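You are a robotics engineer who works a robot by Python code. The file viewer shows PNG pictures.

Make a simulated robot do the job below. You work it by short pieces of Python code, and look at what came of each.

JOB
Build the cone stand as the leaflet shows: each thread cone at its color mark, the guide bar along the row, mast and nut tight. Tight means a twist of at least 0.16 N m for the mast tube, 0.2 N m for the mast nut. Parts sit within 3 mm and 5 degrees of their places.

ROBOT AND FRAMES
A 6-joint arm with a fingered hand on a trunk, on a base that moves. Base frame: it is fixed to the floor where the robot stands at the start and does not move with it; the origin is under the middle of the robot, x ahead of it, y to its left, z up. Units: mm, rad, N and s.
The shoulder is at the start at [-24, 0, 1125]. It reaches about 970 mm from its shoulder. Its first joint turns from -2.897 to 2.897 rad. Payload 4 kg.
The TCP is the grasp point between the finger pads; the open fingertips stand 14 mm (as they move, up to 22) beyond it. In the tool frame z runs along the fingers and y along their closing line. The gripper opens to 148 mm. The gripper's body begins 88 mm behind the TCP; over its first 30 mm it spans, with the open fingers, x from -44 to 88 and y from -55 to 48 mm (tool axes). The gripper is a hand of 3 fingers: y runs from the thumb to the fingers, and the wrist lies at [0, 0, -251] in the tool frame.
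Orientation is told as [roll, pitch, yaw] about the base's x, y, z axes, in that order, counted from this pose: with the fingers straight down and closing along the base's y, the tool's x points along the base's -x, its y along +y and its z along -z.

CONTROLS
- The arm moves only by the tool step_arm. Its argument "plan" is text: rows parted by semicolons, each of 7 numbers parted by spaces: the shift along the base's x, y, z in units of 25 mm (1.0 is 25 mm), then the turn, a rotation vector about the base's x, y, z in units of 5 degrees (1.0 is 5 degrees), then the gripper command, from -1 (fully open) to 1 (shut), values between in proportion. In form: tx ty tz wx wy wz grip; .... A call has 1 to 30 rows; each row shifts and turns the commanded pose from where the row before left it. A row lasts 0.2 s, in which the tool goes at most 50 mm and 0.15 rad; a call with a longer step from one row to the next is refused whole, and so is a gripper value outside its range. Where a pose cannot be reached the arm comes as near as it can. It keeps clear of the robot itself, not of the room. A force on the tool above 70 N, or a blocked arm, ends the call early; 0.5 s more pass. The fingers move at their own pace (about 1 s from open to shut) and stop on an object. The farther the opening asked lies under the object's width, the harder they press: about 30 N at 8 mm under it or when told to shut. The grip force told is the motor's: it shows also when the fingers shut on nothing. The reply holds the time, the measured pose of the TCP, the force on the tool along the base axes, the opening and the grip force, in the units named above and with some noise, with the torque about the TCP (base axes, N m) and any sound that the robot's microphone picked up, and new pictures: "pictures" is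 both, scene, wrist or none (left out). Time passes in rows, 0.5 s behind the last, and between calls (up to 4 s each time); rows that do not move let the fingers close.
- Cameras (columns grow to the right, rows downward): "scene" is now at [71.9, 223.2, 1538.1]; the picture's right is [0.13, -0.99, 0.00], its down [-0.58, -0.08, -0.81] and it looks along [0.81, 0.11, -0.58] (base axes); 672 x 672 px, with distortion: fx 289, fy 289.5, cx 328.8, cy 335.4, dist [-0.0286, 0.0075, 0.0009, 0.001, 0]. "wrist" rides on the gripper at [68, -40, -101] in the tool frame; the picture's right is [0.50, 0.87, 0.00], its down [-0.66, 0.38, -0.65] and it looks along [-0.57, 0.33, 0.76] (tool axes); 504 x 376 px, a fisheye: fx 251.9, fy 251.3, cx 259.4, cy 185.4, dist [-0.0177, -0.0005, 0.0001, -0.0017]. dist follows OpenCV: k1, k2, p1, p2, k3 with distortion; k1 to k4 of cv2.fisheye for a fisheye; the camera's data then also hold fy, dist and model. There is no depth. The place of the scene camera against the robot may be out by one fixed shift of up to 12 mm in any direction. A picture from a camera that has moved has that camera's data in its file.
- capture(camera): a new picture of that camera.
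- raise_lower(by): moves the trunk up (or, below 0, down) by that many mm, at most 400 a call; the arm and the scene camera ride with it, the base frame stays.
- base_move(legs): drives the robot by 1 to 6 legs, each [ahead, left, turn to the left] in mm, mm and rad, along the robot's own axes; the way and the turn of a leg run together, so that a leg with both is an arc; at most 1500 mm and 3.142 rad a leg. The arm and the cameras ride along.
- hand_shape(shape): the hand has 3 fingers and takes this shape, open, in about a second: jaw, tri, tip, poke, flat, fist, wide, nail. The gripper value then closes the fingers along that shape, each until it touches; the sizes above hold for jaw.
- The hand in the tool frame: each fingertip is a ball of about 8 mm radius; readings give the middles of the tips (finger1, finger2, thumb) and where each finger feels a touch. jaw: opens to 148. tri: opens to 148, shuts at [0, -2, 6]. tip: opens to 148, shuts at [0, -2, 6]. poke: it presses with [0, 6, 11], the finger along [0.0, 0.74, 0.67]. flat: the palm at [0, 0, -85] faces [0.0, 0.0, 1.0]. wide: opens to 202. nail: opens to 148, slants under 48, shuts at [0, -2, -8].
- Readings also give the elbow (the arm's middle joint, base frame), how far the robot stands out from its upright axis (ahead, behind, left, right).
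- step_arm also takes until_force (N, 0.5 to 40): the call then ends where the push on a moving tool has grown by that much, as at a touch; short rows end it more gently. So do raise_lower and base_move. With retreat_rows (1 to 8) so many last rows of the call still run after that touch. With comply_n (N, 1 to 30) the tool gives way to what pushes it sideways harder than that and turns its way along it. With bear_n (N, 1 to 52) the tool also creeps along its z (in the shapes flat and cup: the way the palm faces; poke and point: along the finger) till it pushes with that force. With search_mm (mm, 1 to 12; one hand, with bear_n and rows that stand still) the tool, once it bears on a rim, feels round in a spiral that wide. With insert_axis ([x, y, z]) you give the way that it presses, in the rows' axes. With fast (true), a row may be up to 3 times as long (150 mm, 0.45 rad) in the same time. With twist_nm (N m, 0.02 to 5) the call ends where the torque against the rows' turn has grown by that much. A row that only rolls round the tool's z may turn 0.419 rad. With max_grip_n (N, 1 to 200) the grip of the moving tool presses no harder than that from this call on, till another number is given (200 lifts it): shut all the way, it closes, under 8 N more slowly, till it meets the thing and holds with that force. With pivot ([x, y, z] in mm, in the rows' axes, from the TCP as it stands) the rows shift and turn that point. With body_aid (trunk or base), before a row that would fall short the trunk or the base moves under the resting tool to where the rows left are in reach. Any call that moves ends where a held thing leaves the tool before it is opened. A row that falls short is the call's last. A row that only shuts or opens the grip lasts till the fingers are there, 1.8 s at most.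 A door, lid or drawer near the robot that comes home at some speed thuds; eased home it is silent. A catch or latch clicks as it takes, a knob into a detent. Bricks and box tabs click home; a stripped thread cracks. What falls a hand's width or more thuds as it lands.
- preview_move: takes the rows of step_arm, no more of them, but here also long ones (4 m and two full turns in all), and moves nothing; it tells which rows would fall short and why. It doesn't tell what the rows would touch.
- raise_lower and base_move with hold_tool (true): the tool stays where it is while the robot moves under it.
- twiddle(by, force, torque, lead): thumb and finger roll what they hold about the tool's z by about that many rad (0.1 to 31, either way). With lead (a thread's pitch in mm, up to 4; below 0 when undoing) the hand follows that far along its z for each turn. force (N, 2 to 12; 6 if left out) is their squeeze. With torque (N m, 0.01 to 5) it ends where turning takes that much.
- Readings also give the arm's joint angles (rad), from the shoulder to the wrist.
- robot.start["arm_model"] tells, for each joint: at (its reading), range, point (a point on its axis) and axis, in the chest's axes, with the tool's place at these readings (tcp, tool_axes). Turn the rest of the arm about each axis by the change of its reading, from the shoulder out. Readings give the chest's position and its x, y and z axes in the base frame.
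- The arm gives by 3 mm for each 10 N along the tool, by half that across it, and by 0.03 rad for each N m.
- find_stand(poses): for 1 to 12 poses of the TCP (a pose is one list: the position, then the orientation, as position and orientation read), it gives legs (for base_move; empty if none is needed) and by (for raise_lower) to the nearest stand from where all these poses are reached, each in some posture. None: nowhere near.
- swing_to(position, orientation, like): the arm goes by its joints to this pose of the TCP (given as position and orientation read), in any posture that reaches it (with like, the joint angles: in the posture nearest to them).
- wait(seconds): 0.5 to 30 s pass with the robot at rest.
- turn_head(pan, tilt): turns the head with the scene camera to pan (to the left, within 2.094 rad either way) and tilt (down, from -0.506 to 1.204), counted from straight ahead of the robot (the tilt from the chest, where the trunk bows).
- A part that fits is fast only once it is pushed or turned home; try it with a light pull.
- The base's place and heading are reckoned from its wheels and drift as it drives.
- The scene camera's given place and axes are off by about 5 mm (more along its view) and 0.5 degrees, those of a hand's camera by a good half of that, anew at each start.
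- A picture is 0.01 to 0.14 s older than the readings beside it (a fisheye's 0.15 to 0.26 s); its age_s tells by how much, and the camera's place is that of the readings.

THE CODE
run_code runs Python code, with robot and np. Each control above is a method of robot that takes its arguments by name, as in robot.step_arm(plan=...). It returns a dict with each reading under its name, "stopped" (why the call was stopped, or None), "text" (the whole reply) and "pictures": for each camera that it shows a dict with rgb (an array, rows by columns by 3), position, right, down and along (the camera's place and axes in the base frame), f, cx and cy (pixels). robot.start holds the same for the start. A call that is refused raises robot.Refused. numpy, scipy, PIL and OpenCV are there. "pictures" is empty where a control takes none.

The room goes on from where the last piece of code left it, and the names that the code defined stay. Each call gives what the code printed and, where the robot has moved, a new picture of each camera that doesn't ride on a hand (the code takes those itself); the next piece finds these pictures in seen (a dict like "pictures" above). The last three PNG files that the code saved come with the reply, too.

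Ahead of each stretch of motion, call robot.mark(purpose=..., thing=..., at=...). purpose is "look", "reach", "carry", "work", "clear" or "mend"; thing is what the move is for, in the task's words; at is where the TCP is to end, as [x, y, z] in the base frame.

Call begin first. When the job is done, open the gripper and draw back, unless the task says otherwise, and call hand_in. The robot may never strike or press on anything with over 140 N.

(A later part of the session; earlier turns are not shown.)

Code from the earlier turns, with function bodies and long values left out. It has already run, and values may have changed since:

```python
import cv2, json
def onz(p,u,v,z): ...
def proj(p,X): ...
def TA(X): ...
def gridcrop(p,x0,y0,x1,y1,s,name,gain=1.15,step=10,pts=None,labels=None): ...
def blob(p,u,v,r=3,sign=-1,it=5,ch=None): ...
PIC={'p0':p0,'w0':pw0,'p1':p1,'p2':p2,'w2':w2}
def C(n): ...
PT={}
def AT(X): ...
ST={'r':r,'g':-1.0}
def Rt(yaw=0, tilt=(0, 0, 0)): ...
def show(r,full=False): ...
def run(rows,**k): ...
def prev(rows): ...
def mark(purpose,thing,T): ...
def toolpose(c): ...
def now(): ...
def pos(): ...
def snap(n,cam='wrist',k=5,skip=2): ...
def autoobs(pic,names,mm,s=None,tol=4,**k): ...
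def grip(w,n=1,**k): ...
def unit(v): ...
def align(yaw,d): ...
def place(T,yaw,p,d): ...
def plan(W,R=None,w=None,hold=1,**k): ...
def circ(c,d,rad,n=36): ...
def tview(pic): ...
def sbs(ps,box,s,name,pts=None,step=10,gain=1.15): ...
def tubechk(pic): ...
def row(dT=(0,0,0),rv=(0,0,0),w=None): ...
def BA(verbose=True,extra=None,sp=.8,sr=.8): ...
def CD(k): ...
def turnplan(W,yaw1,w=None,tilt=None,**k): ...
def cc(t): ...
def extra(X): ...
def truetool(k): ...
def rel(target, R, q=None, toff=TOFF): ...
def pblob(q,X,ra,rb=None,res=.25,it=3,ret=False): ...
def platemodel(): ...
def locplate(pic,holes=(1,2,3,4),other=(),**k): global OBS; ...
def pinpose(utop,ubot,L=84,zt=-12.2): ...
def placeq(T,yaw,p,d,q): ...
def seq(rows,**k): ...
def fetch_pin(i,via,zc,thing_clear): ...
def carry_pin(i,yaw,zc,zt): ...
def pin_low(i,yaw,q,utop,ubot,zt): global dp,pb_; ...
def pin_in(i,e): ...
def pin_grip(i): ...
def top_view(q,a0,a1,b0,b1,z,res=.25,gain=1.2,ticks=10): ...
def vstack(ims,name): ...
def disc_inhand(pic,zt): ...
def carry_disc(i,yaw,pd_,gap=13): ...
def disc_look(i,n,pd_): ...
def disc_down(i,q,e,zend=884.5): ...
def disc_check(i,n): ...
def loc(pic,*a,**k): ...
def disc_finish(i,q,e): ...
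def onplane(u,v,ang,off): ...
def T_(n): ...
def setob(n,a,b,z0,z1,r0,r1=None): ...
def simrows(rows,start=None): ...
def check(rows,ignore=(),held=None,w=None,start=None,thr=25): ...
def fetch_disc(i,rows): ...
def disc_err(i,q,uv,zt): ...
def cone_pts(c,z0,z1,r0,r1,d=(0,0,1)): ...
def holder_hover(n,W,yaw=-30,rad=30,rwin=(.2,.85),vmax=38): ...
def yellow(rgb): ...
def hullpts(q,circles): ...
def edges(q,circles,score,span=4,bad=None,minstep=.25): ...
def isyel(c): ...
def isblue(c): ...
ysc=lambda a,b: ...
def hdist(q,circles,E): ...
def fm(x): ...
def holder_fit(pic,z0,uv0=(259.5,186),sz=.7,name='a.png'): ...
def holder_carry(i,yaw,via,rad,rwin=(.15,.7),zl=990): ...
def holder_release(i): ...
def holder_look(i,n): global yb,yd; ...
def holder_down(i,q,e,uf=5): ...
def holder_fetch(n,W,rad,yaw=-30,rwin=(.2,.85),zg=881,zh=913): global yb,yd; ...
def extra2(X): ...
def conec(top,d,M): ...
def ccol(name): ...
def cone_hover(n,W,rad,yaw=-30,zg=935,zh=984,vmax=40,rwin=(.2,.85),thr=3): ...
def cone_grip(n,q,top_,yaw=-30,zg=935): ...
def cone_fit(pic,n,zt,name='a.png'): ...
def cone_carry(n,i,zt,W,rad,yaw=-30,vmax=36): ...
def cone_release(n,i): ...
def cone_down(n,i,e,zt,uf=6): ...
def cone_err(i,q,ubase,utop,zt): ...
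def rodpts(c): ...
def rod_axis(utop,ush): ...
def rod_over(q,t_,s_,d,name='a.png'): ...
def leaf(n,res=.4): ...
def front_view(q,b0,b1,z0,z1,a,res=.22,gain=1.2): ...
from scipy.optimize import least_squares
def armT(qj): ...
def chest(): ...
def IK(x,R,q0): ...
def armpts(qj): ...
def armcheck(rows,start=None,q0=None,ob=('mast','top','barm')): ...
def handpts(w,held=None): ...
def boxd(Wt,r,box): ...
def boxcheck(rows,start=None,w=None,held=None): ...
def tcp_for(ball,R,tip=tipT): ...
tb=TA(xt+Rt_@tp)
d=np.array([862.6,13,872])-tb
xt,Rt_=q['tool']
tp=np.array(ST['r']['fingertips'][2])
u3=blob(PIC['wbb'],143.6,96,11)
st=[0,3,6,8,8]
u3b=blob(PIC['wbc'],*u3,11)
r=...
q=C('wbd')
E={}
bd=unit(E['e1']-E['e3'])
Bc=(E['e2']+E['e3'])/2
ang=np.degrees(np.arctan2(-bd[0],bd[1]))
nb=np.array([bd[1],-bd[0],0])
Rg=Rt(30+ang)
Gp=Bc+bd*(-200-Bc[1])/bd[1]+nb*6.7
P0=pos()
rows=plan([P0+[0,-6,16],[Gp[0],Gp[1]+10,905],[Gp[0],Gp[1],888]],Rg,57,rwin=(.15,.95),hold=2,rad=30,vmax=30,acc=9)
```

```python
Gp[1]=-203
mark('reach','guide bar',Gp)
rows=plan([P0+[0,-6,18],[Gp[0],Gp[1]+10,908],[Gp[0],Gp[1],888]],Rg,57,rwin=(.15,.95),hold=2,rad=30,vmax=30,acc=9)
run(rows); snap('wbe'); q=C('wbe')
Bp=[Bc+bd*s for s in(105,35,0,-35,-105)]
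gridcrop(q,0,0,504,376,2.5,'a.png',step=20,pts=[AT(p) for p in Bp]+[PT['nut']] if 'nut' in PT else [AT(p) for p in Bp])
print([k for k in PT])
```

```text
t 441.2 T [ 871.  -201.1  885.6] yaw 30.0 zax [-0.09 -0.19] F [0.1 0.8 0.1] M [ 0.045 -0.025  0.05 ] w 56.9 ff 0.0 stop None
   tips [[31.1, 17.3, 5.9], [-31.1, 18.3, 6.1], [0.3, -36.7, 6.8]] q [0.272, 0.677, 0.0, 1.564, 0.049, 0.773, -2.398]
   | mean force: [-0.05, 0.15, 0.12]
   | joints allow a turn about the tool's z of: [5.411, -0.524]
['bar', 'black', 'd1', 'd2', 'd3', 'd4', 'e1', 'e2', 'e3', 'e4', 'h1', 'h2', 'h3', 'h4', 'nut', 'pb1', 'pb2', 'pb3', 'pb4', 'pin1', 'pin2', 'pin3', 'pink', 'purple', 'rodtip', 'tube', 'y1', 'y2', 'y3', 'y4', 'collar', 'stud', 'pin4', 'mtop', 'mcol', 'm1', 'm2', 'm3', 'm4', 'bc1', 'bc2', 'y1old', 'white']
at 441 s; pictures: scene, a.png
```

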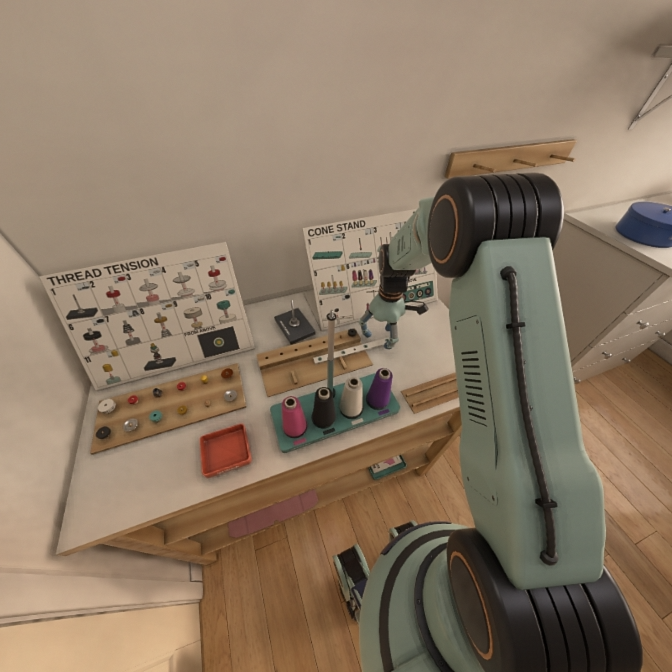

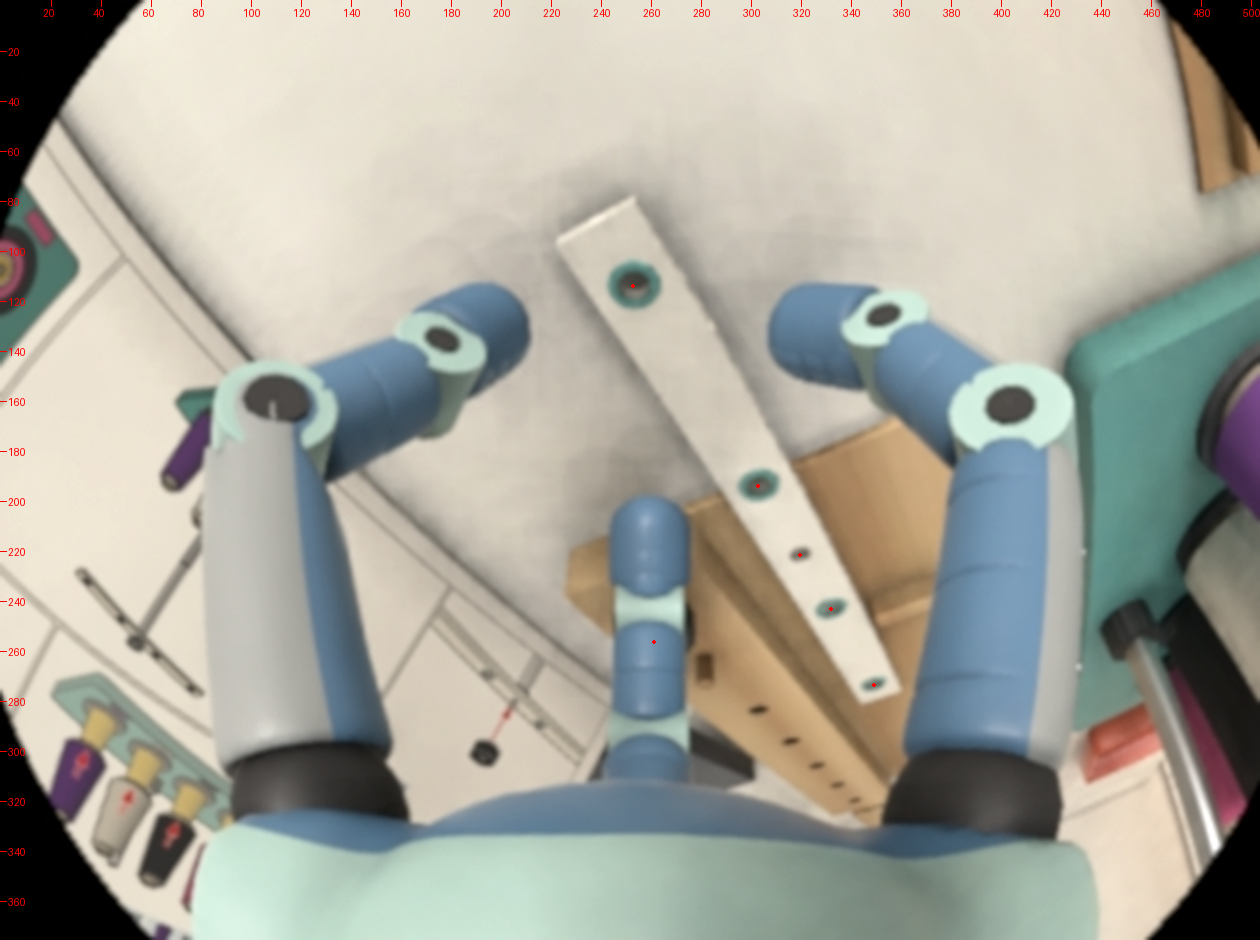

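```python
def barobs(pic,Xs,q=None,tol=5):
    q=q or C(pic); out=[]
    for X,mm in zip(Xs,(6,6,3.6,6,6)):
        u,v=proj(q,X)[0]; rr=max(2.5,mm*q['f']/np.linalg.norm(X-q['position']))
        try: u2,v2=blob(PIC[pic],u,v,rr)
        except Exception: out.append(None); continue
        out.append((u2,v2) if np.hypot(u2-u,v2-v)<tol else None)
    return out
uv=barobs('wbe',[AT(p) for p in Bp]); Tp=np.array([TA(onz(q,*w_,858.4)) for w_ in uv]); print(Tp.round(1))
Bc=Tp[1:].mean(0)*0+Tp[2]
d=np.array([np.interp(-203,Tp[::-1,1],Tp[::-1,0])+6.7,-203,869])-pos(); print(d)
rows=[row([d[0]*.6,d[1]*.6,d[2]*.3]),row([d[0]*.4,d[1]*.4,d[2]*.4]),row([0,0,d[2]*.3])]+[row([0,0,-1.5])]*6
r=run(rows,until_force=2.5)
r=robot.wait(seconds=0.5); show(r)
snap('wbf'); q=C('wbf'); gridcrop(q,140,60,400,300,4,'a.png',step=20,pts=[AT(p) for p in Tp])
```

```text
[[ 865.   -12.3  858.4]
 [ 864.7  -81.9  858.4]
 [ 864.4 -117.2  858.4]
 [ 864.6 -152.   858.4]
 [ 864.2 -222.1  858.4]]
[  0.91694948   0.27951209 -17.91611977]
t 443.4 T [ 872.5 -201.7  866. ] yaw 30.0 zax [ 0.01 -0.13] F [-0.2  0.2  1.8] M [ 0.074 -0.065  0.02 ] w 56.5 ff 0.0 stop stopped in row 8: the force on the tool changed by as much as was asked; the commanded pose now lies on the row's line, as far along as the tool got
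   tips [[30.7, 18.0, 5.4], [-31.1, 18.3, 6.1], [0.3, -36.7, 6.8]] q [0.271, 0.717, 0.0, 1.555, 0.051, 0.74, -2.4]
   | touch: [-, [-30.7, 17.6, 14.9], -]
   | joints allow a turn about the tool's z of: [5.411, -0.524]
   | stopped in row 8: the force on the tool changed by as much as was asked; the commanded pose now lies on the row's line, as far along as the tool got
t 443.9 T [ 872.5 -201.7  865.9] yaw 30.0 zax [-0.05 -0.03] F [-0.4  0.8  0.6] M [0.066 0.01  0.03 ] w 56.8 ff 0.1 stop None
   tips [[30.7, 18.0, 5.4], [-31.1, 18.3, 6.1], [0.3, -36.7, 6.8]] q [0.271, 0.717, 0.0, 1.555, 0.052, 0.74, -2.402]
   | mean force: [-0.5, 0.45, 1.49]
   | touch: [-, [-30.9, 17.9, 15.6], -]
at 444 s; pictures: scene, a.png
```

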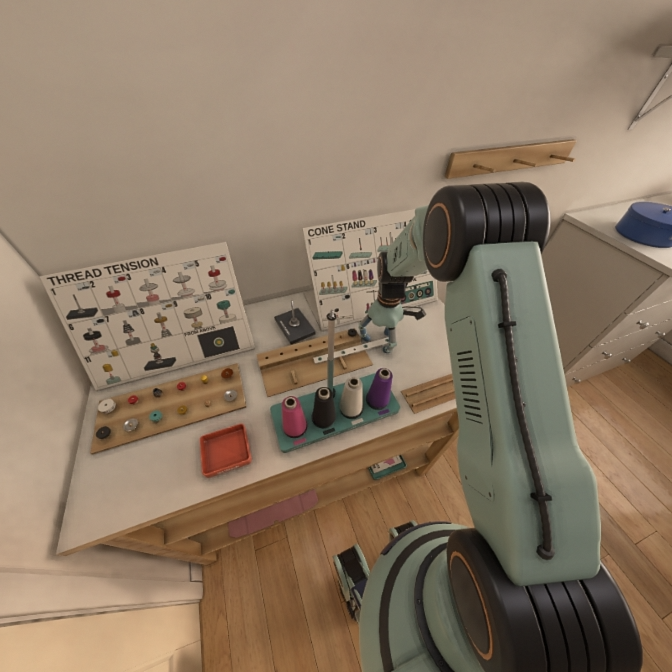

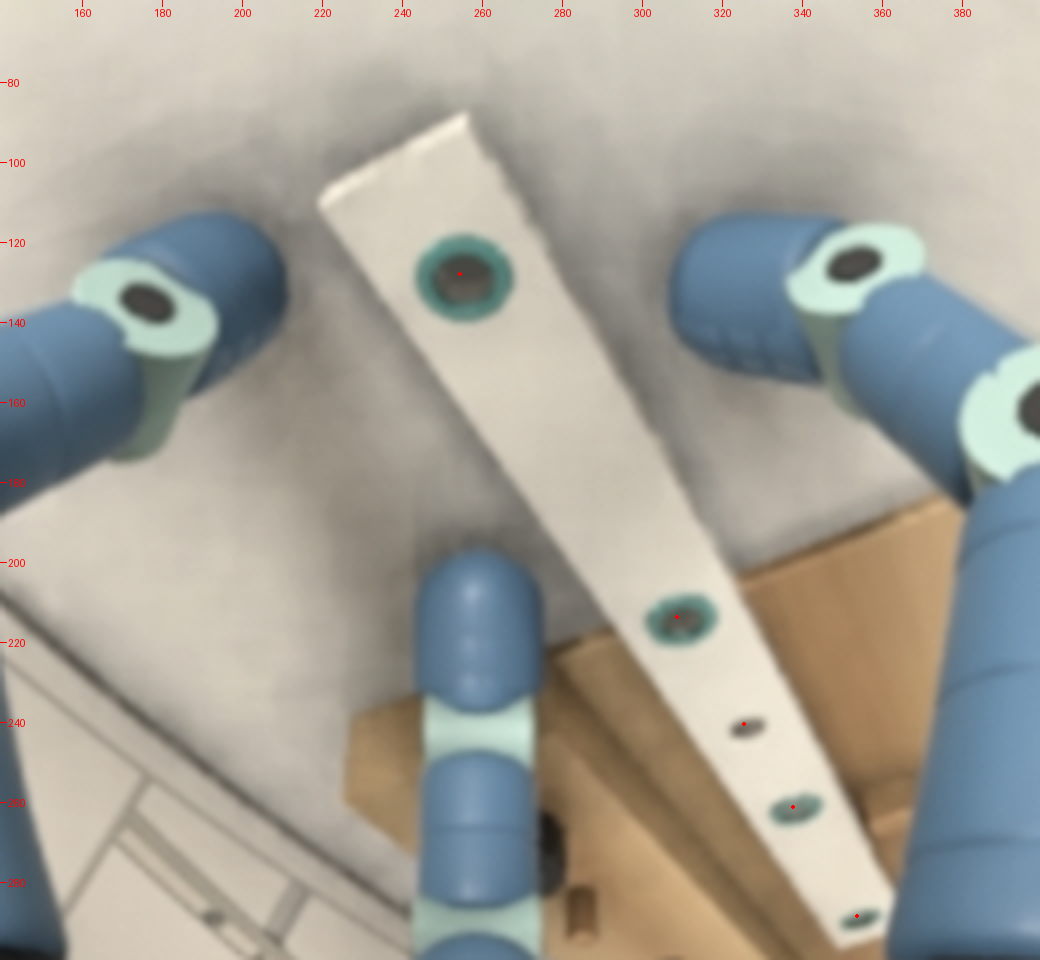

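```python
r=grip(18,2,max_grip_n=14)
snap('wbg'); q=C('wbg'); gridcrop(q,140,60,400,300,4,'a.png',step=20,pts=[AT(p) for p in Tp])
def barfit(pic,c0,d0,show_=True):
    # bar centre line in the tool frame from the five holes
    tq=tview(pic); S=np.array([105,35,0,-35,-105.]); uv=barobs(pic,[c0+d0*s for s in S],tq,tol=7); ok=[i for i in range(5) if uv[i] is not None]
    def f(v):
        d=unit(d0+v[3]*np.cross(d0,[0,0,1])+v[4]*np.array([0,0,1.])); return (proj(tq,[v[:3]+d*S[i] for i in ok])-np.array([uv[i] for i in ok])).ravel()
    s=least_squares(f,np.r_[c0,0,0]); v=s.x; d=unit(d0+v[3]*np.cross(d0,[0,0,1])+v[4]*np.array([0,0,1.]))
    cov=np.linalg.inv(s.jac.T@s.jac)*.2**2
    print('bar',pic,'centre',v[:3].round(2),'az',np.degrees(np.arctan2(d[1],d[0])).round(2),'droop',np.degrees(np.arcsin(d[2])).round(2),'at grip',(v[:3]-d*85).round(2),'res',np.abs(s.fun).max().round(2),ok,'sd',np.sqrt(np.diag(cov))[:3].round(2)); return v[:3],d,uv
x_,R_=toolpose(PIC['wbg']); c0=R_.T@(AT(Tp[2])-x_); d0=R_.T@AT(unit(Tp[0]-Tp[4])); print(c0,d0)
barfit('wbf',c0,d0); cb,db,uv=barfit('wbg',c0,d0)
```

```text
t 445.4 T [ 872.3 -202.8  863.6] yaw 30.0 zax [-0.09 -0.19] F [ 0.9 -0.7  0.2] M [ 0.054 -0.028  0.02 ] w 25.1 ff 14.0 stop None
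   tips [[17.5, 12.1, 5.3], [-11.3, 1.7, 2.4], [-0.1, -13.5, 2.6]] q [0.271, 0.719, 0.0, 1.557, 0.051, 0.74, -2.398]
   | mean force: [-0.36, -0.3, 0.81]
   | touch: [[13.9, 8.8, 5.4], [-7.1, 4.6, 3.2], [4.2, -12.6, 2.7]]
   | joints allow a turn about the tool's z of: [5.411, -0.524]
[-35.24036766  77.92346017   6.2648476 ] [-0.50475545  0.86326118 -0.00144143]
bar wbf centre [-37.11  78.54   7.36] az 120.29 droop -0.3 at grip [5.77 5.14 7.81] res 0.2 [0, 1, 2, 3, 4] sd [0.24 0.24 0.3 ]
bar wbg centre [-119.91  186.84  105.88] az 114.66 droop -34.66 at grip [-90.73 123.3  154.23] res 0.32 [0, 1, 2] sd [6.96 8.47 7.56]
at 445 s; pictures: scene, a.png
```

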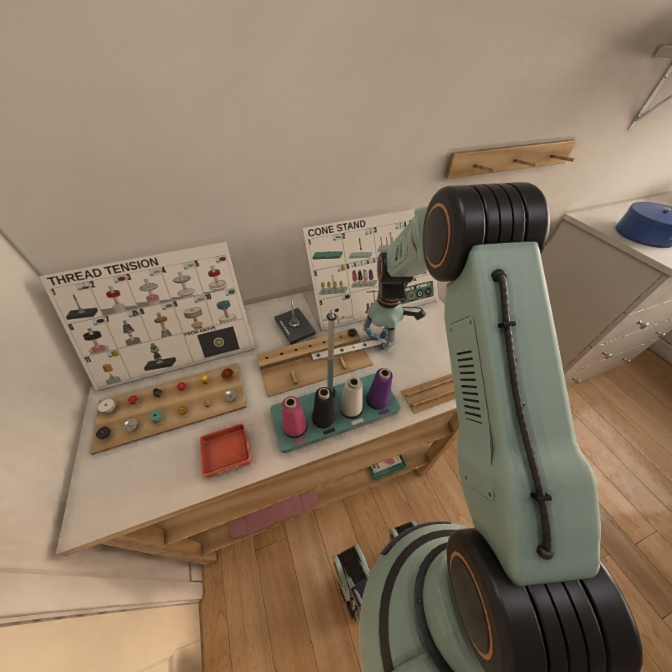

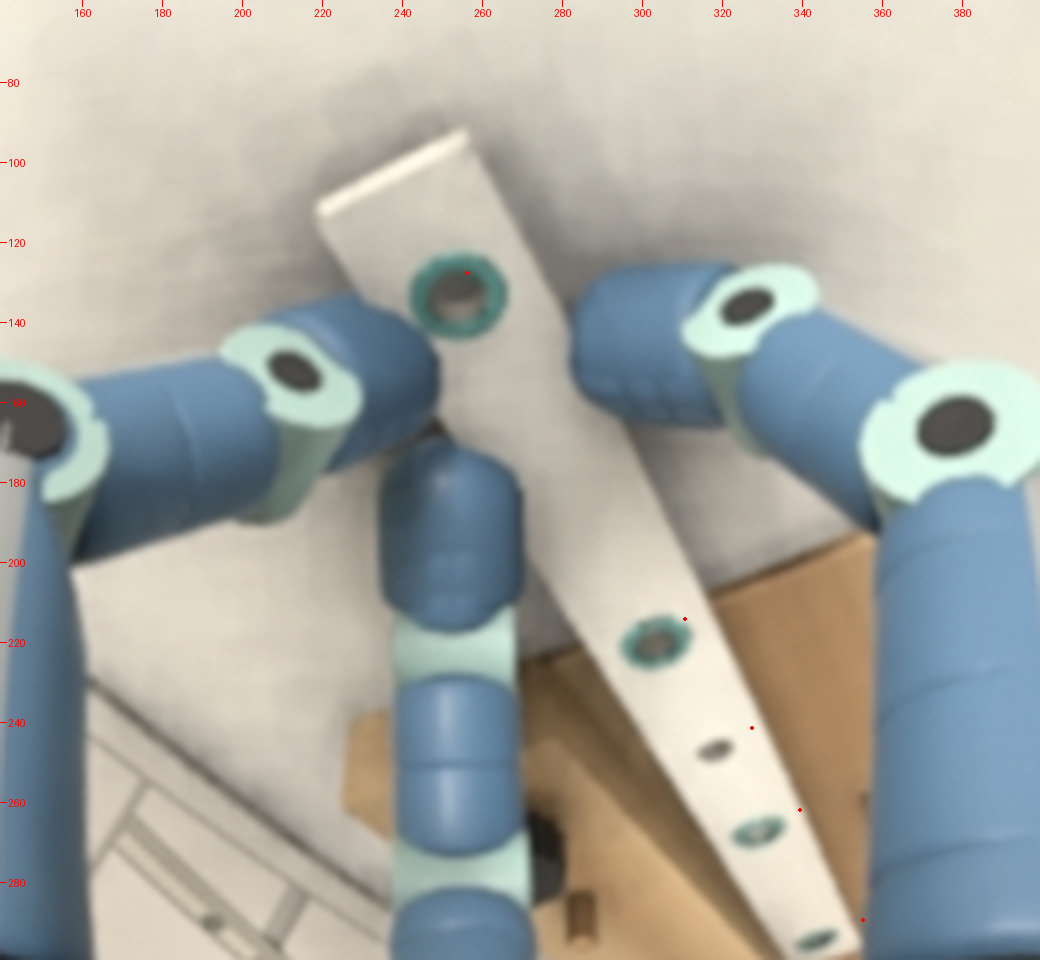

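```python
def barfit(pic,c0,d0,uv=None,tol=7):
    tq=tview(pic); S=np.array([105,35,0,-35,-105.])
    if uv is None: uv=barobs(pic,[c0+d0*s for s in S],tq,tol=tol)
    else: uv=[None if w_ is None else blob(PIC[pic],*w_,rr) for w_,rr in zip(uv,(4.5,6,4,8,11))]
    ok=[i for i in range(5) if uv[i] is not None]
    def f(v):
        d=unit(d0+v[3]*np.cross(d0,[0,0,1])+v[4]*np.array([0,0,1.])); return (proj(tq,[v[:3]+d*S[i] for i in ok])-np.array([uv[i] for i in ok])).ravel()
    s=least_squares(f,np.r_[c0,0,0]); v=s.x; d=unit(d0+v[3]*np.cross(d0,[0,0,1])+v[4]*np.array([0,0,1.]))
    cov=np.linalg.inv(s.jac.T@s.jac)*.2**2
    print('bar',pic,'centre',v[:3].round(2),'az',np.degrees(np.arctan2(d[1],d[0])).round(2),'droop',np.degrees(np.arcsin(d[2])).round(2),'at grip',(v[:3]-d*85).round(2),'res',np.abs(s.fun).max().round(2),ok,'sd',np.sqrt(np.diag(cov))[:3].round(2)); return v[:3],d,uv
cb,db,uv=barfit('wbg',c0,d0,[(343.5,294.5),(329,267.5),(318,247),(303.5,220),(254,133)])
x_,R_=toolpose(PIC['wbg']); print([TA(x_+R_@(cb+db*s)).round(1) for s in(122,0,-122)])
def bar_roll(pic,cb,db,corn):
    tq=tview(pic); e=cb-db*122; n0=unit(np.cross(db,[0,0,1.])); m0=np.cross(n0,db)
    def pts(v): 
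        n=n0*np.cos(v[0])+m0*np.sin(v[0]); return [e+db*v[2]+n*v[1],e+db*v[2]-n*v[1]]
    s=min((least_squares(lambda v:(proj(tq,pts(v))-np.array(cn)).ravel(),[0,10.5,0]) for cn in(corn,corn[::-1])),key=lambda s:s.cost+(1e3 if s.x[1]<0 or abs(s.x[0])>1 else 0))
    print('roll',np.degrees(s.x[0]).round(1),'half',s.x[1:].round(2),s.fun.round(2),'n0',n0.round(2),'m0',m0.round(2)); return s.x[0]
sbs([tview('wbf'),tview('wbg')],[(205,75,285,155)]*2,9,'a.png',([],[]),5,1.0)
```

```text
bar wbg centre [-42.79  74.91   4.46] az 123.26 droop -0.03 at grip [3.83 3.83 4.5 ] res 0.5 [0, 1, 2, 3, 4] sd [0.26 0.24 0.3 ]
[array([879.2,   5.8, 860.1]), array([ 872.5, -116. ,  860.2]), array([ 865.8, -237.8,  860.3])]
at 445 s; pictures: a.png
```

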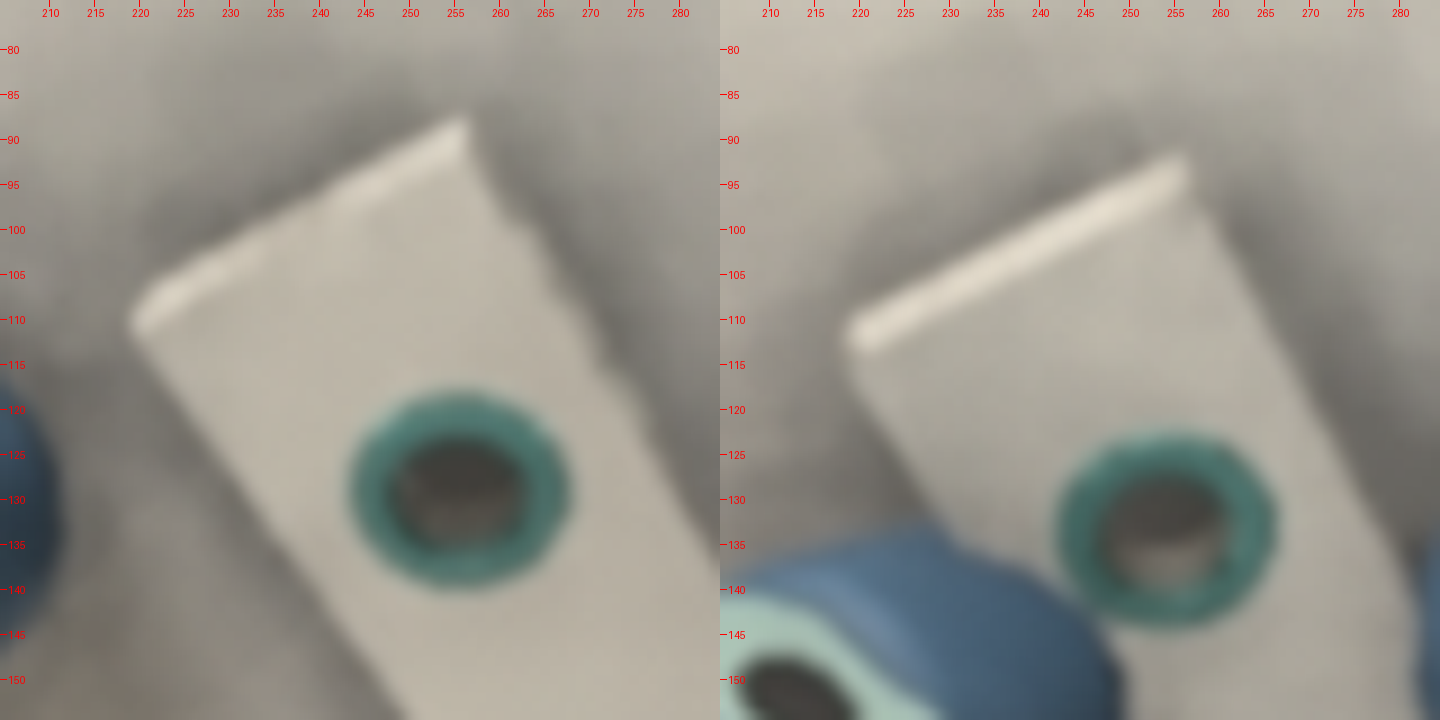

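```python
cf,df,_=barfit('wbf',c0,d0)
bar_roll('wbf',cf,df,[(219,112.5),(256.5,92)]); bar_roll('wbg',cb,db,[(219,115.5),(256.5,97)])
mark('carry','guide bar',[751,-83,1147])
rows=[row([-1,0,2],[0,0,.5]),row([-1.5,0,4],[0,0,.7]),row([-.5,0,6],[0,0,.3]),row([0,0,7]),row([0,0,5]),row(),row()]
r=run(rows,until_force=6)
snap('wbh'); gridcrop(C('wbh'),140,60,400,330,4,'a.png',step=20)
cb2,db2,uv=barfit('wbh',cb,db,tol=9)
```

```text
bar wbf centre [-37.11  78.54   7.36] az 120.29 droop -0.3 at grip [5.77 5.14 7.81] res 0.2 [0, 1, 2, 3, 4] sd [0.24 0.24 0.3 ]
roll 0.8 half [10.23  0.21] [ 0.21 -0.25  0.32 -0.1 ] n0 [ 0.86  0.5  -0.  ] m0 [-0.  0.  1.]
roll 0.5 half [9.79 0.99] [-0.39  0.4  -0.55  0.17] n0 [ 0.84  0.55 -0.  ] m0 [-0.  0.  1.]
t 447.0 T [ 868.9 -200.7  888.5] yaw 31.6 zax [-0.2  -0.12] F [-0.1 -0.7 -0.2] M [-0.022 -0.003  0.   ] w 25.4 ff 14.0 stop None
   tips [[19.0, 12.4, 6.1], [-9.7, 2.1, 0.5], [-0.7, -12.7, 2.4]] q [0.272, 0.672, 0.0, 1.567, 0.047, 0.78, -2.424]
   | mean force: [0.65, 0.22, 0.01]
   | touch: [[15.2, 8.9, 5.5], [-7.2, 4.8, 4.5], [4.5, -10.4, 2.1]]
   | joints allow a turn about the tool's z of: [5.411, -0.524]
bar wbh centre [-39.24  76.17   6.82] az 129.91 droop -1.42 at grip [15.27 10.99  8.93] res 0.0 [0, 2] sd [16774080.52 18184895.96 17099305.87]
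at 447 s; pictures: scene, a.png
```

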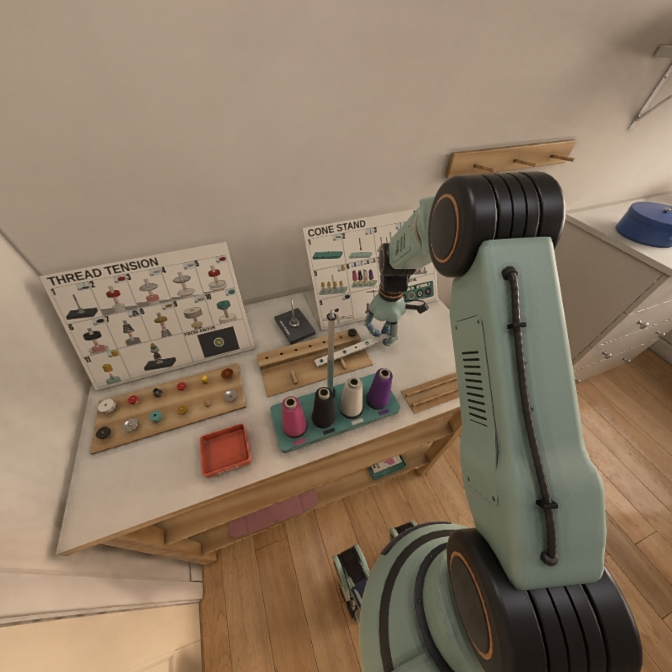

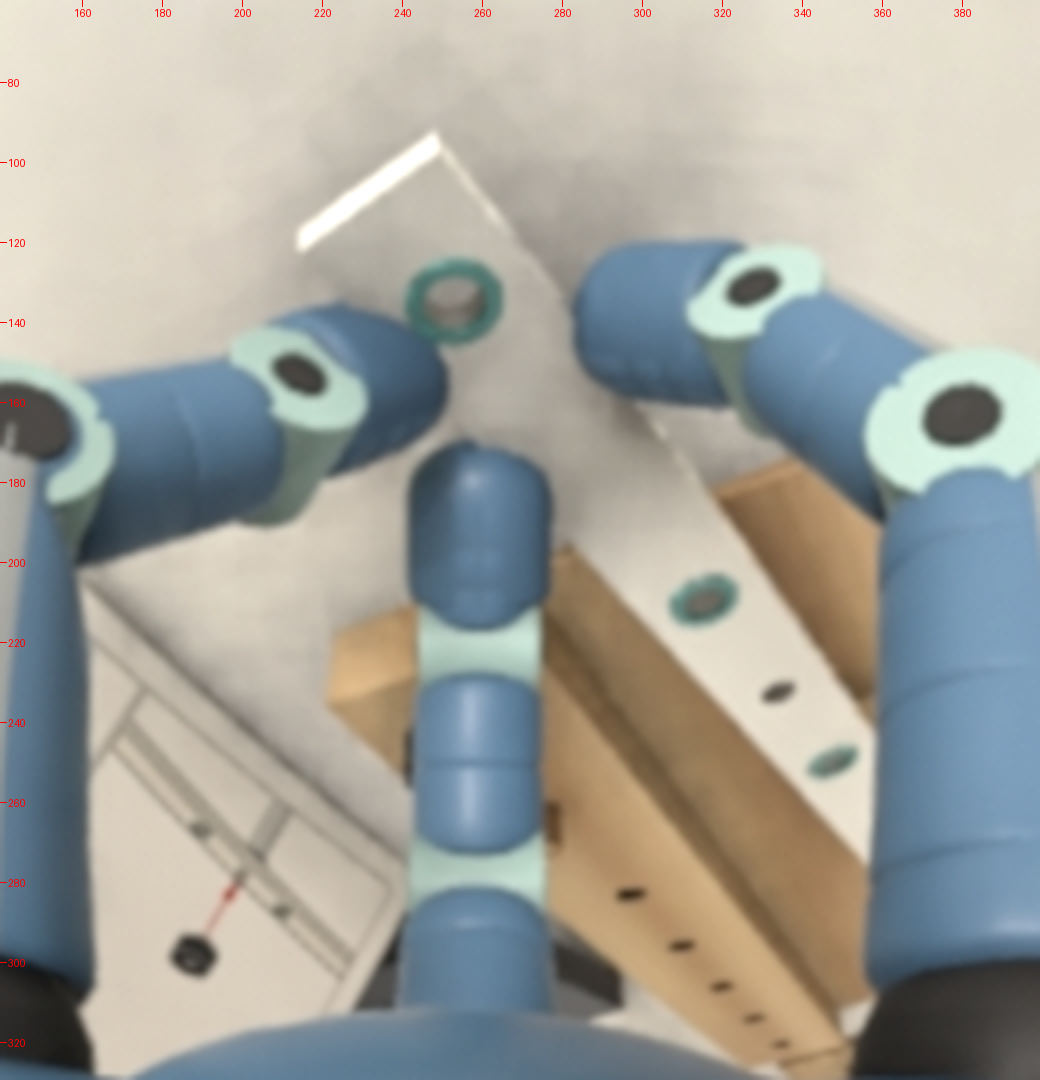

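```python
cb2,db2,uv=barfit('wbh',cb,db,[None,(347.5,249.5),(334,232.5),(315,209.5),(253,134.5)])
x_,R_=toolpose(PIC['wbh']); print([TA(x_+R_@(cb2+db2*s)).round(1) for s in(122,0,-122)])
bar_roll('wbh',cb2,db2,[(214.5,122.5),(249.5,97)])
p=snap('sbh','scene',k=10,skip=0); qs=C('sbh')
gridcrop(qs,295,310,415,385,10,'a.png',pts=[x_+R_@(cb2+db2*s) for s in(122,105,35,0,-35,-105)])
snap('wbi'); barfit('wbi',cb2,db2,[None,(347.5,249.5),(334,232.5),(315,209.5),(253,134.5)])
```

```text
bar wbh centre [-32.31  84.38  14.68] az 113.38 droop 4.65 at grip [1.31 6.62 7.79] res 1.44 [1, 2, 3, 4] sd [0.39 0.46 0.47]
[array([834.6,   6.2, 865.7]), array([ 852.1, -114.1,  875.5]), array([ 869.7, -234.5,  885.3])]
roll -12.1 half [12.27 -1.85] [-4.25  6.72 -7.58  4.43] n0 [ 0.92  0.4  -0.  ] m0 [ 0.03 -0.07  1.  ]
bar wbi centre [-32.31  84.37  14.67] az 113.41 droop 4.64 at grip [1.36 6.63 7.8 ] res 1.42 [1, 2, 3, 4] sd [0.39 0.46 0.47]
at 447 s; pictures: a.png
```

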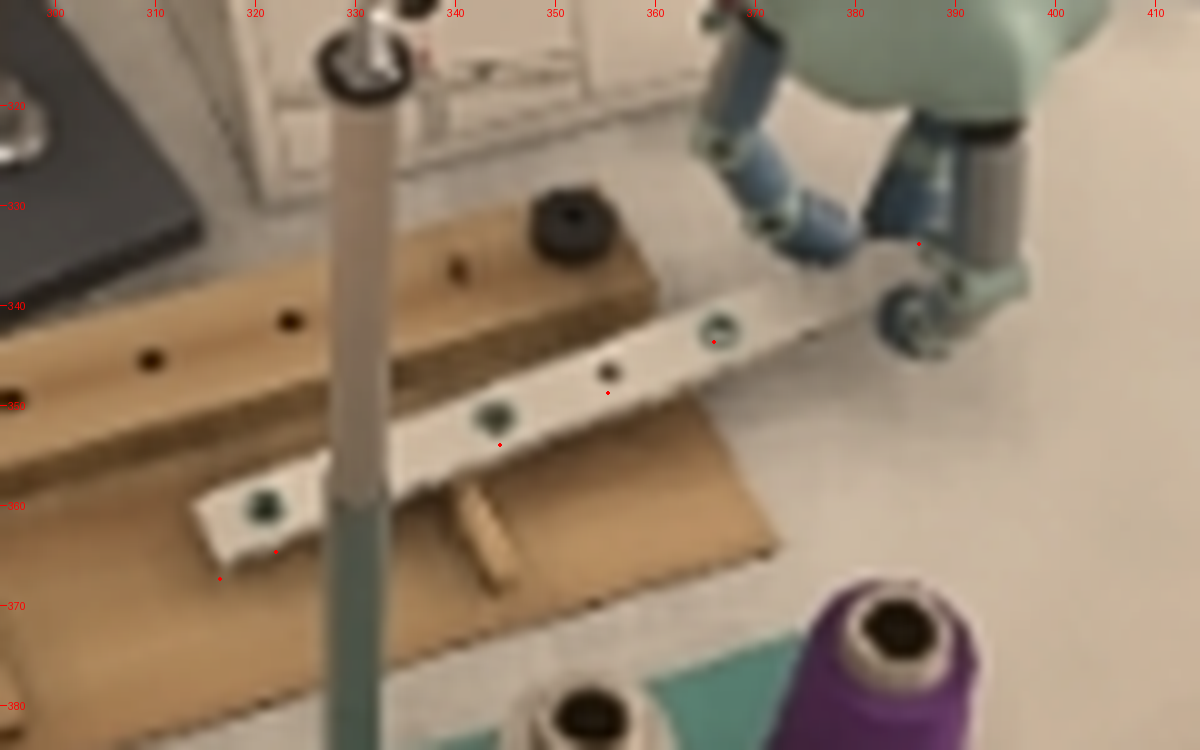

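```python
q0=C('srg'); offs=[]
for n in('e1','e2','bar','e3','e4'):
    u,v=proj(q0,PT[n])[0]; u2,v2=blob(PIC['srg'],u,v,2.5); offs.append((u2-u,v2-v)); print(n,np.round(offs[-1],2))
soff=np.median(offs,0)
def ringfit(p,u,v,rr):
    # centre of the green eyelet ring by colour
    a=p['rgb'].astype(float); x0,y0=int(u-rr-3),int(v-rr-3); c=a[y0:int(v+rr+4),x0:int(u+rr+4)]
    g=np.clip((c[...,1]-c[...,0])/(c.sum(2)+30)*3,0,None)*(c[...,1]>c[...,2]-3)
    m=(g>0.5*np.percentile(g,97)); ys,xs=np.nonzero(m); h=cv2.convexHull(np.c_[xs,ys].astype(np.float32)); M_=cv2.moments(h)
    return x0+M_['m10']/M_['m00'],y0+M_['m01']/M_['m00']
print(uv, ringfit(PIC['wbh'],253,134.5,12), ringfit(PIC['wbh'],315,209.5,9))
def barfit2(wp,wuv,sp,suv,c0,d0):
    tq=tview(wp); S=np.array([105,35,0,-35,-105.]); x_,R_=toolpose(PIC[wp]); qs=C(sp) if sp else None
    ok=[i for i in range(5) if wuv[i] is not None]; ok2=[i for i in range(5) if sp and suv[i] is not None]
    def f(v):
        d=unit(d0+v[3]*np.cross(d0,[0,0,1])+v[4]*np.array([0,0,1.])); e=(proj(tq,[v[:3]+d*S[i] for i in ok])-np.array([wuv[i] for i in ok])).ravel()
        if ok2: e=np.r_[e,.7*(proj(qs,[x_+R_@(v[:3]+d*S[i]) for i in ok2])+soff-np.array([suv[i] for i in ok2])).ravel()]
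        return e
    s=least_squares(f,np.r_[c0,0,0]); v=s.x; d=unit(d0+v[3]*np.cross(d0,[0,0,1])+v[4]*np.array([0,0,1.]))
    print('bar',wp,'centre',v[:3].round(2),'az',np.degrees(np.arctan2(d[1],d[0])).round(2),'droop',np.degrees(np.arcsin(d[2])).round(2),'at grip',(v[:3]-d*85).round(2),'res',s.fun.round(1))
    print('   ends',[TA(x_+R_@(v[:3]+d*s)).round(1) for s in(122,0,-122)]); return v[:3],d
wuv=list(uv); wuv[4]=(253,134.5)
suv=[blob(PIC['sbh'],u,v,2.5) for u,v in[(321,360.2),(344,351.2),(355.3,346.7),(366.3,342.5)]]+[None]
barfit2('wbh',wuv,None,None,cb,db); cb2,db2=barfit2('wbh',wuv,'sbh',suv,cb,db)
bar_roll('wbh',cb2,db2,[(214.5,122.5),(249.5,97)])
tq=tview('wbh'); gridcrop(tq,200,80,370,270,6,'a.png',pts=[cb2+db2*s for s in(35,0,-35,-105,-122)],gain=1.0)
```

```text
e1 [ 0.47 -0.02]
e2 [ 0.29 -0.06]
bar [ 0.14 -0.02]
e3 [0.13 0.  ]
e4 [ 0.07 -0.03]
[None, (348.0762653300829, 250.25601553944327), (334.0397564528354, 232.69178309160748), (315.9024338391626, 209.94160293052684), (249.26363167485434, 141.9940611148109)] (252.8102908277405, 135.02729306487697) (315.51851851851853, 209.62835249042146)
bar wbh centre [-29.73  81.29  11.68] az 115.49 droop 4.93 at grip [6.71 4.85 4.38] res [-0.2 -0.1  0.3  0.3 -0.1 -0.2 -0.   0. ]
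   ends [array([838.4,   2.7, 868.1]), array([ 851.5, -118.1,  878.5]), array([ 864.7, -239. ,  888.9])]
bar wbh centre [-30.88  82.23  12.54] az 115.41 droop 3.97 at grip [5.5  5.64 6.65] res [-0.4  0.6 -0.   0.6 -0.6 -0.2  0.3  0.   1.   1.7  0.8  1.   0.6  0.9  0.5  0.8]
   ends [array([838.7,   4.3, 869.2]), array([ 852. , -116.7,  877.6]), array([ 865.3, -237.7,  886. ])]
roll 7.7 half [10.06  0.1 ] [ 0.18 -0.26  0.29 -0.15] n0 [ 0.9   0.43 -0.  ] m0 [ 0.03 -0.06  1.  ]
at 447 s; pictures: a.png
```

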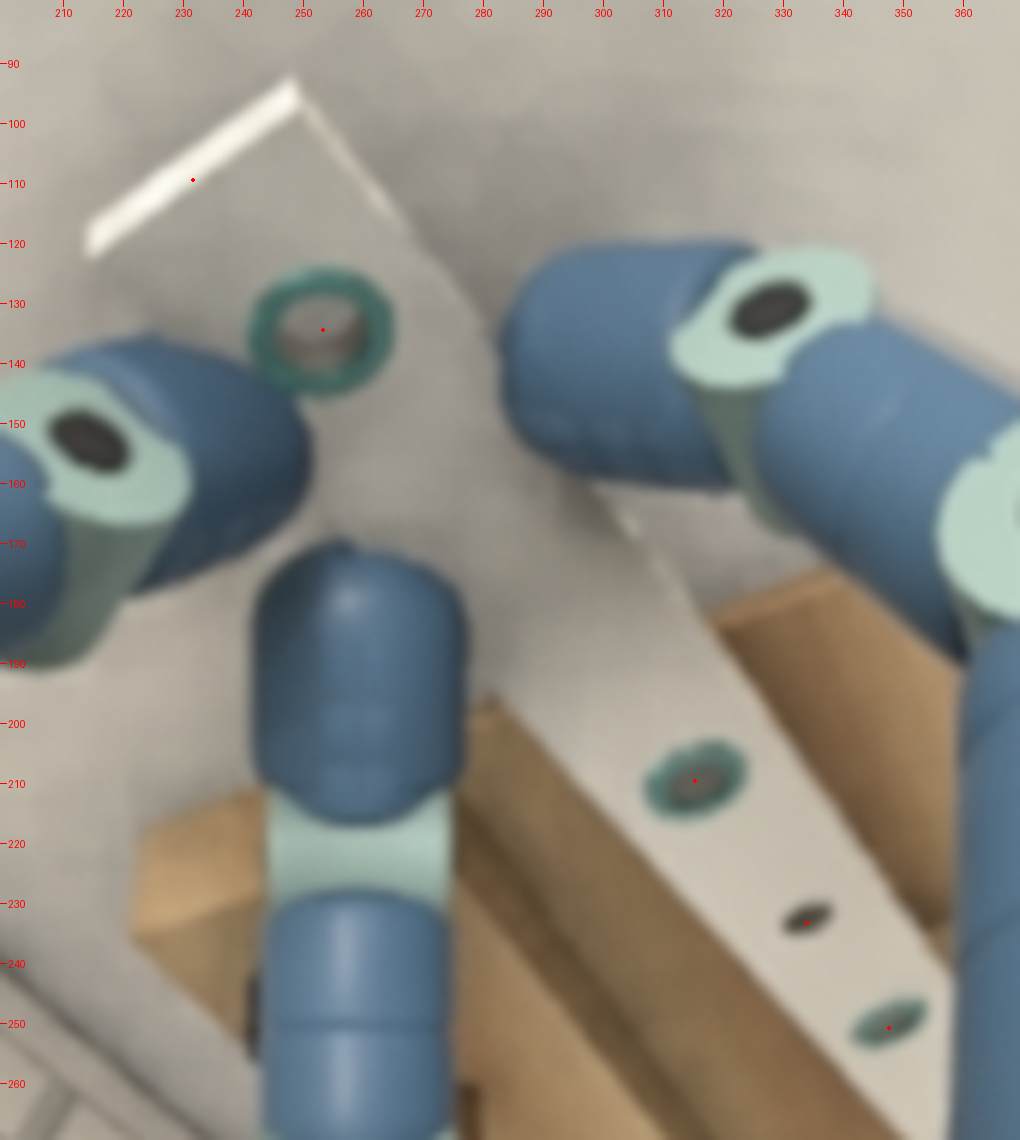

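```python
r=robot.wait(seconds=2.5); show(r)
snap('wbj')
def barwuv(pic,c,d):
    tq=tview(pic); out=[]
    for s in(105,35,0,-35,-105):
        X=c+d*s; u,v=proj(tq,X)[0]; rr=(3.6 if s==0 else 6)*tq['f']/np.linalg.norm(X-tq['position'])
        if s==105: out.append(None); continue
        try: w_=blob(PIC[pic],u,v,rr) if s>=0 else ringfit(PIC[pic],u,v,rr)
        except Exception: w_=None
        out.append(w_ if w_ is not None and np.hypot(w_[0]-u,w_[1]-v)<5 else None)
    return out
for n in('wbh','wbj'):
    w_=barwuv(n,cb2,db2); print([None if a is None else np.round(a,2) for a in w_]); barfit2(n,w_,None,None,cb2,db2)
```

```text
t 449.5 T [ 868.8 -200.7  888.4] yaw 31.6 zax [-0.26 -0.02] F [-0.4  0.5  0.4] M [-0.003 -0.01   0.01 ] w 23.5 ff 14.1 stop None
   tips [[17.9, 12.0, 5.7], [-10.3, 0.9, 0.8], [0.3, -12.0, 2.2]] q [0.272, 0.672, 0.0, 1.566, 0.047, 0.78, -2.424]
   | mean force: [-0.04, 0.05, -0.23]
   | touch: [[14.0, 9.6, 5.3], [-5.9, 3.7, 5.5], [3.7, -10.1, 3.0]]
[None, array([348.05, 250.26]), array([334.06, 232.68]), array([315.52, 209.63]), array([252.81, 135.03])]
bar wbh centre [-30.6   82.24  12.76] az 115.16 droop 4.33 at grip [5.43 5.52 6.35] res [-0.1 -0.1  0.2  0.2 -0.1 -0.1  0.   0. ]
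   ends [array([837.9,   4. , 868.3]), array([ 851.8, -116.9,  877.4]), array([ 865.6, -237.7,  886.5])]
[None, None, array([329.49, 235.06]), None, array([257.18, 135.  ])]
bar wbj centre [-33.94  80.17  12.23] az 118.75 droop 5.54 at grip [6.75 6.   4.02] res [ 0. -0. -0. -0.]
   ends [array([849.4,   4.5, 866.1]), array([ 855.7, -116.7,  877.8]), array([ 861.9, -238. ,  889.5])]
at 450 s; pictures: scene
```

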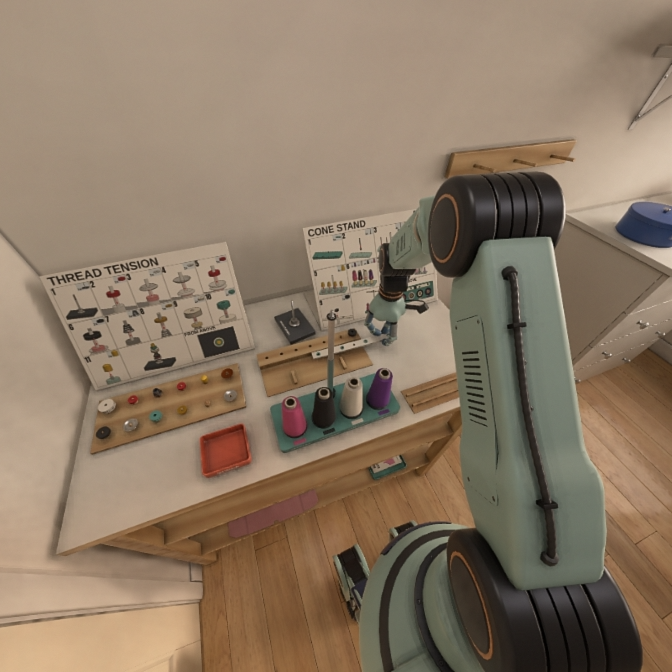

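```python
sbs([tview('wbh'),tview('wbj')],[(195,80,370,310)]*2,4,'a.png',([],[]),10,1.0)
p=snap('sbj','scene',k=10,skip=0); qs=C('sbj')
sbs([C('sbh'),qs],[(305,315,405,375)]*2,7,'b.png',([],[]),10,1.1)
```

```text
at 450 s; pictures: a.png, b.png
```

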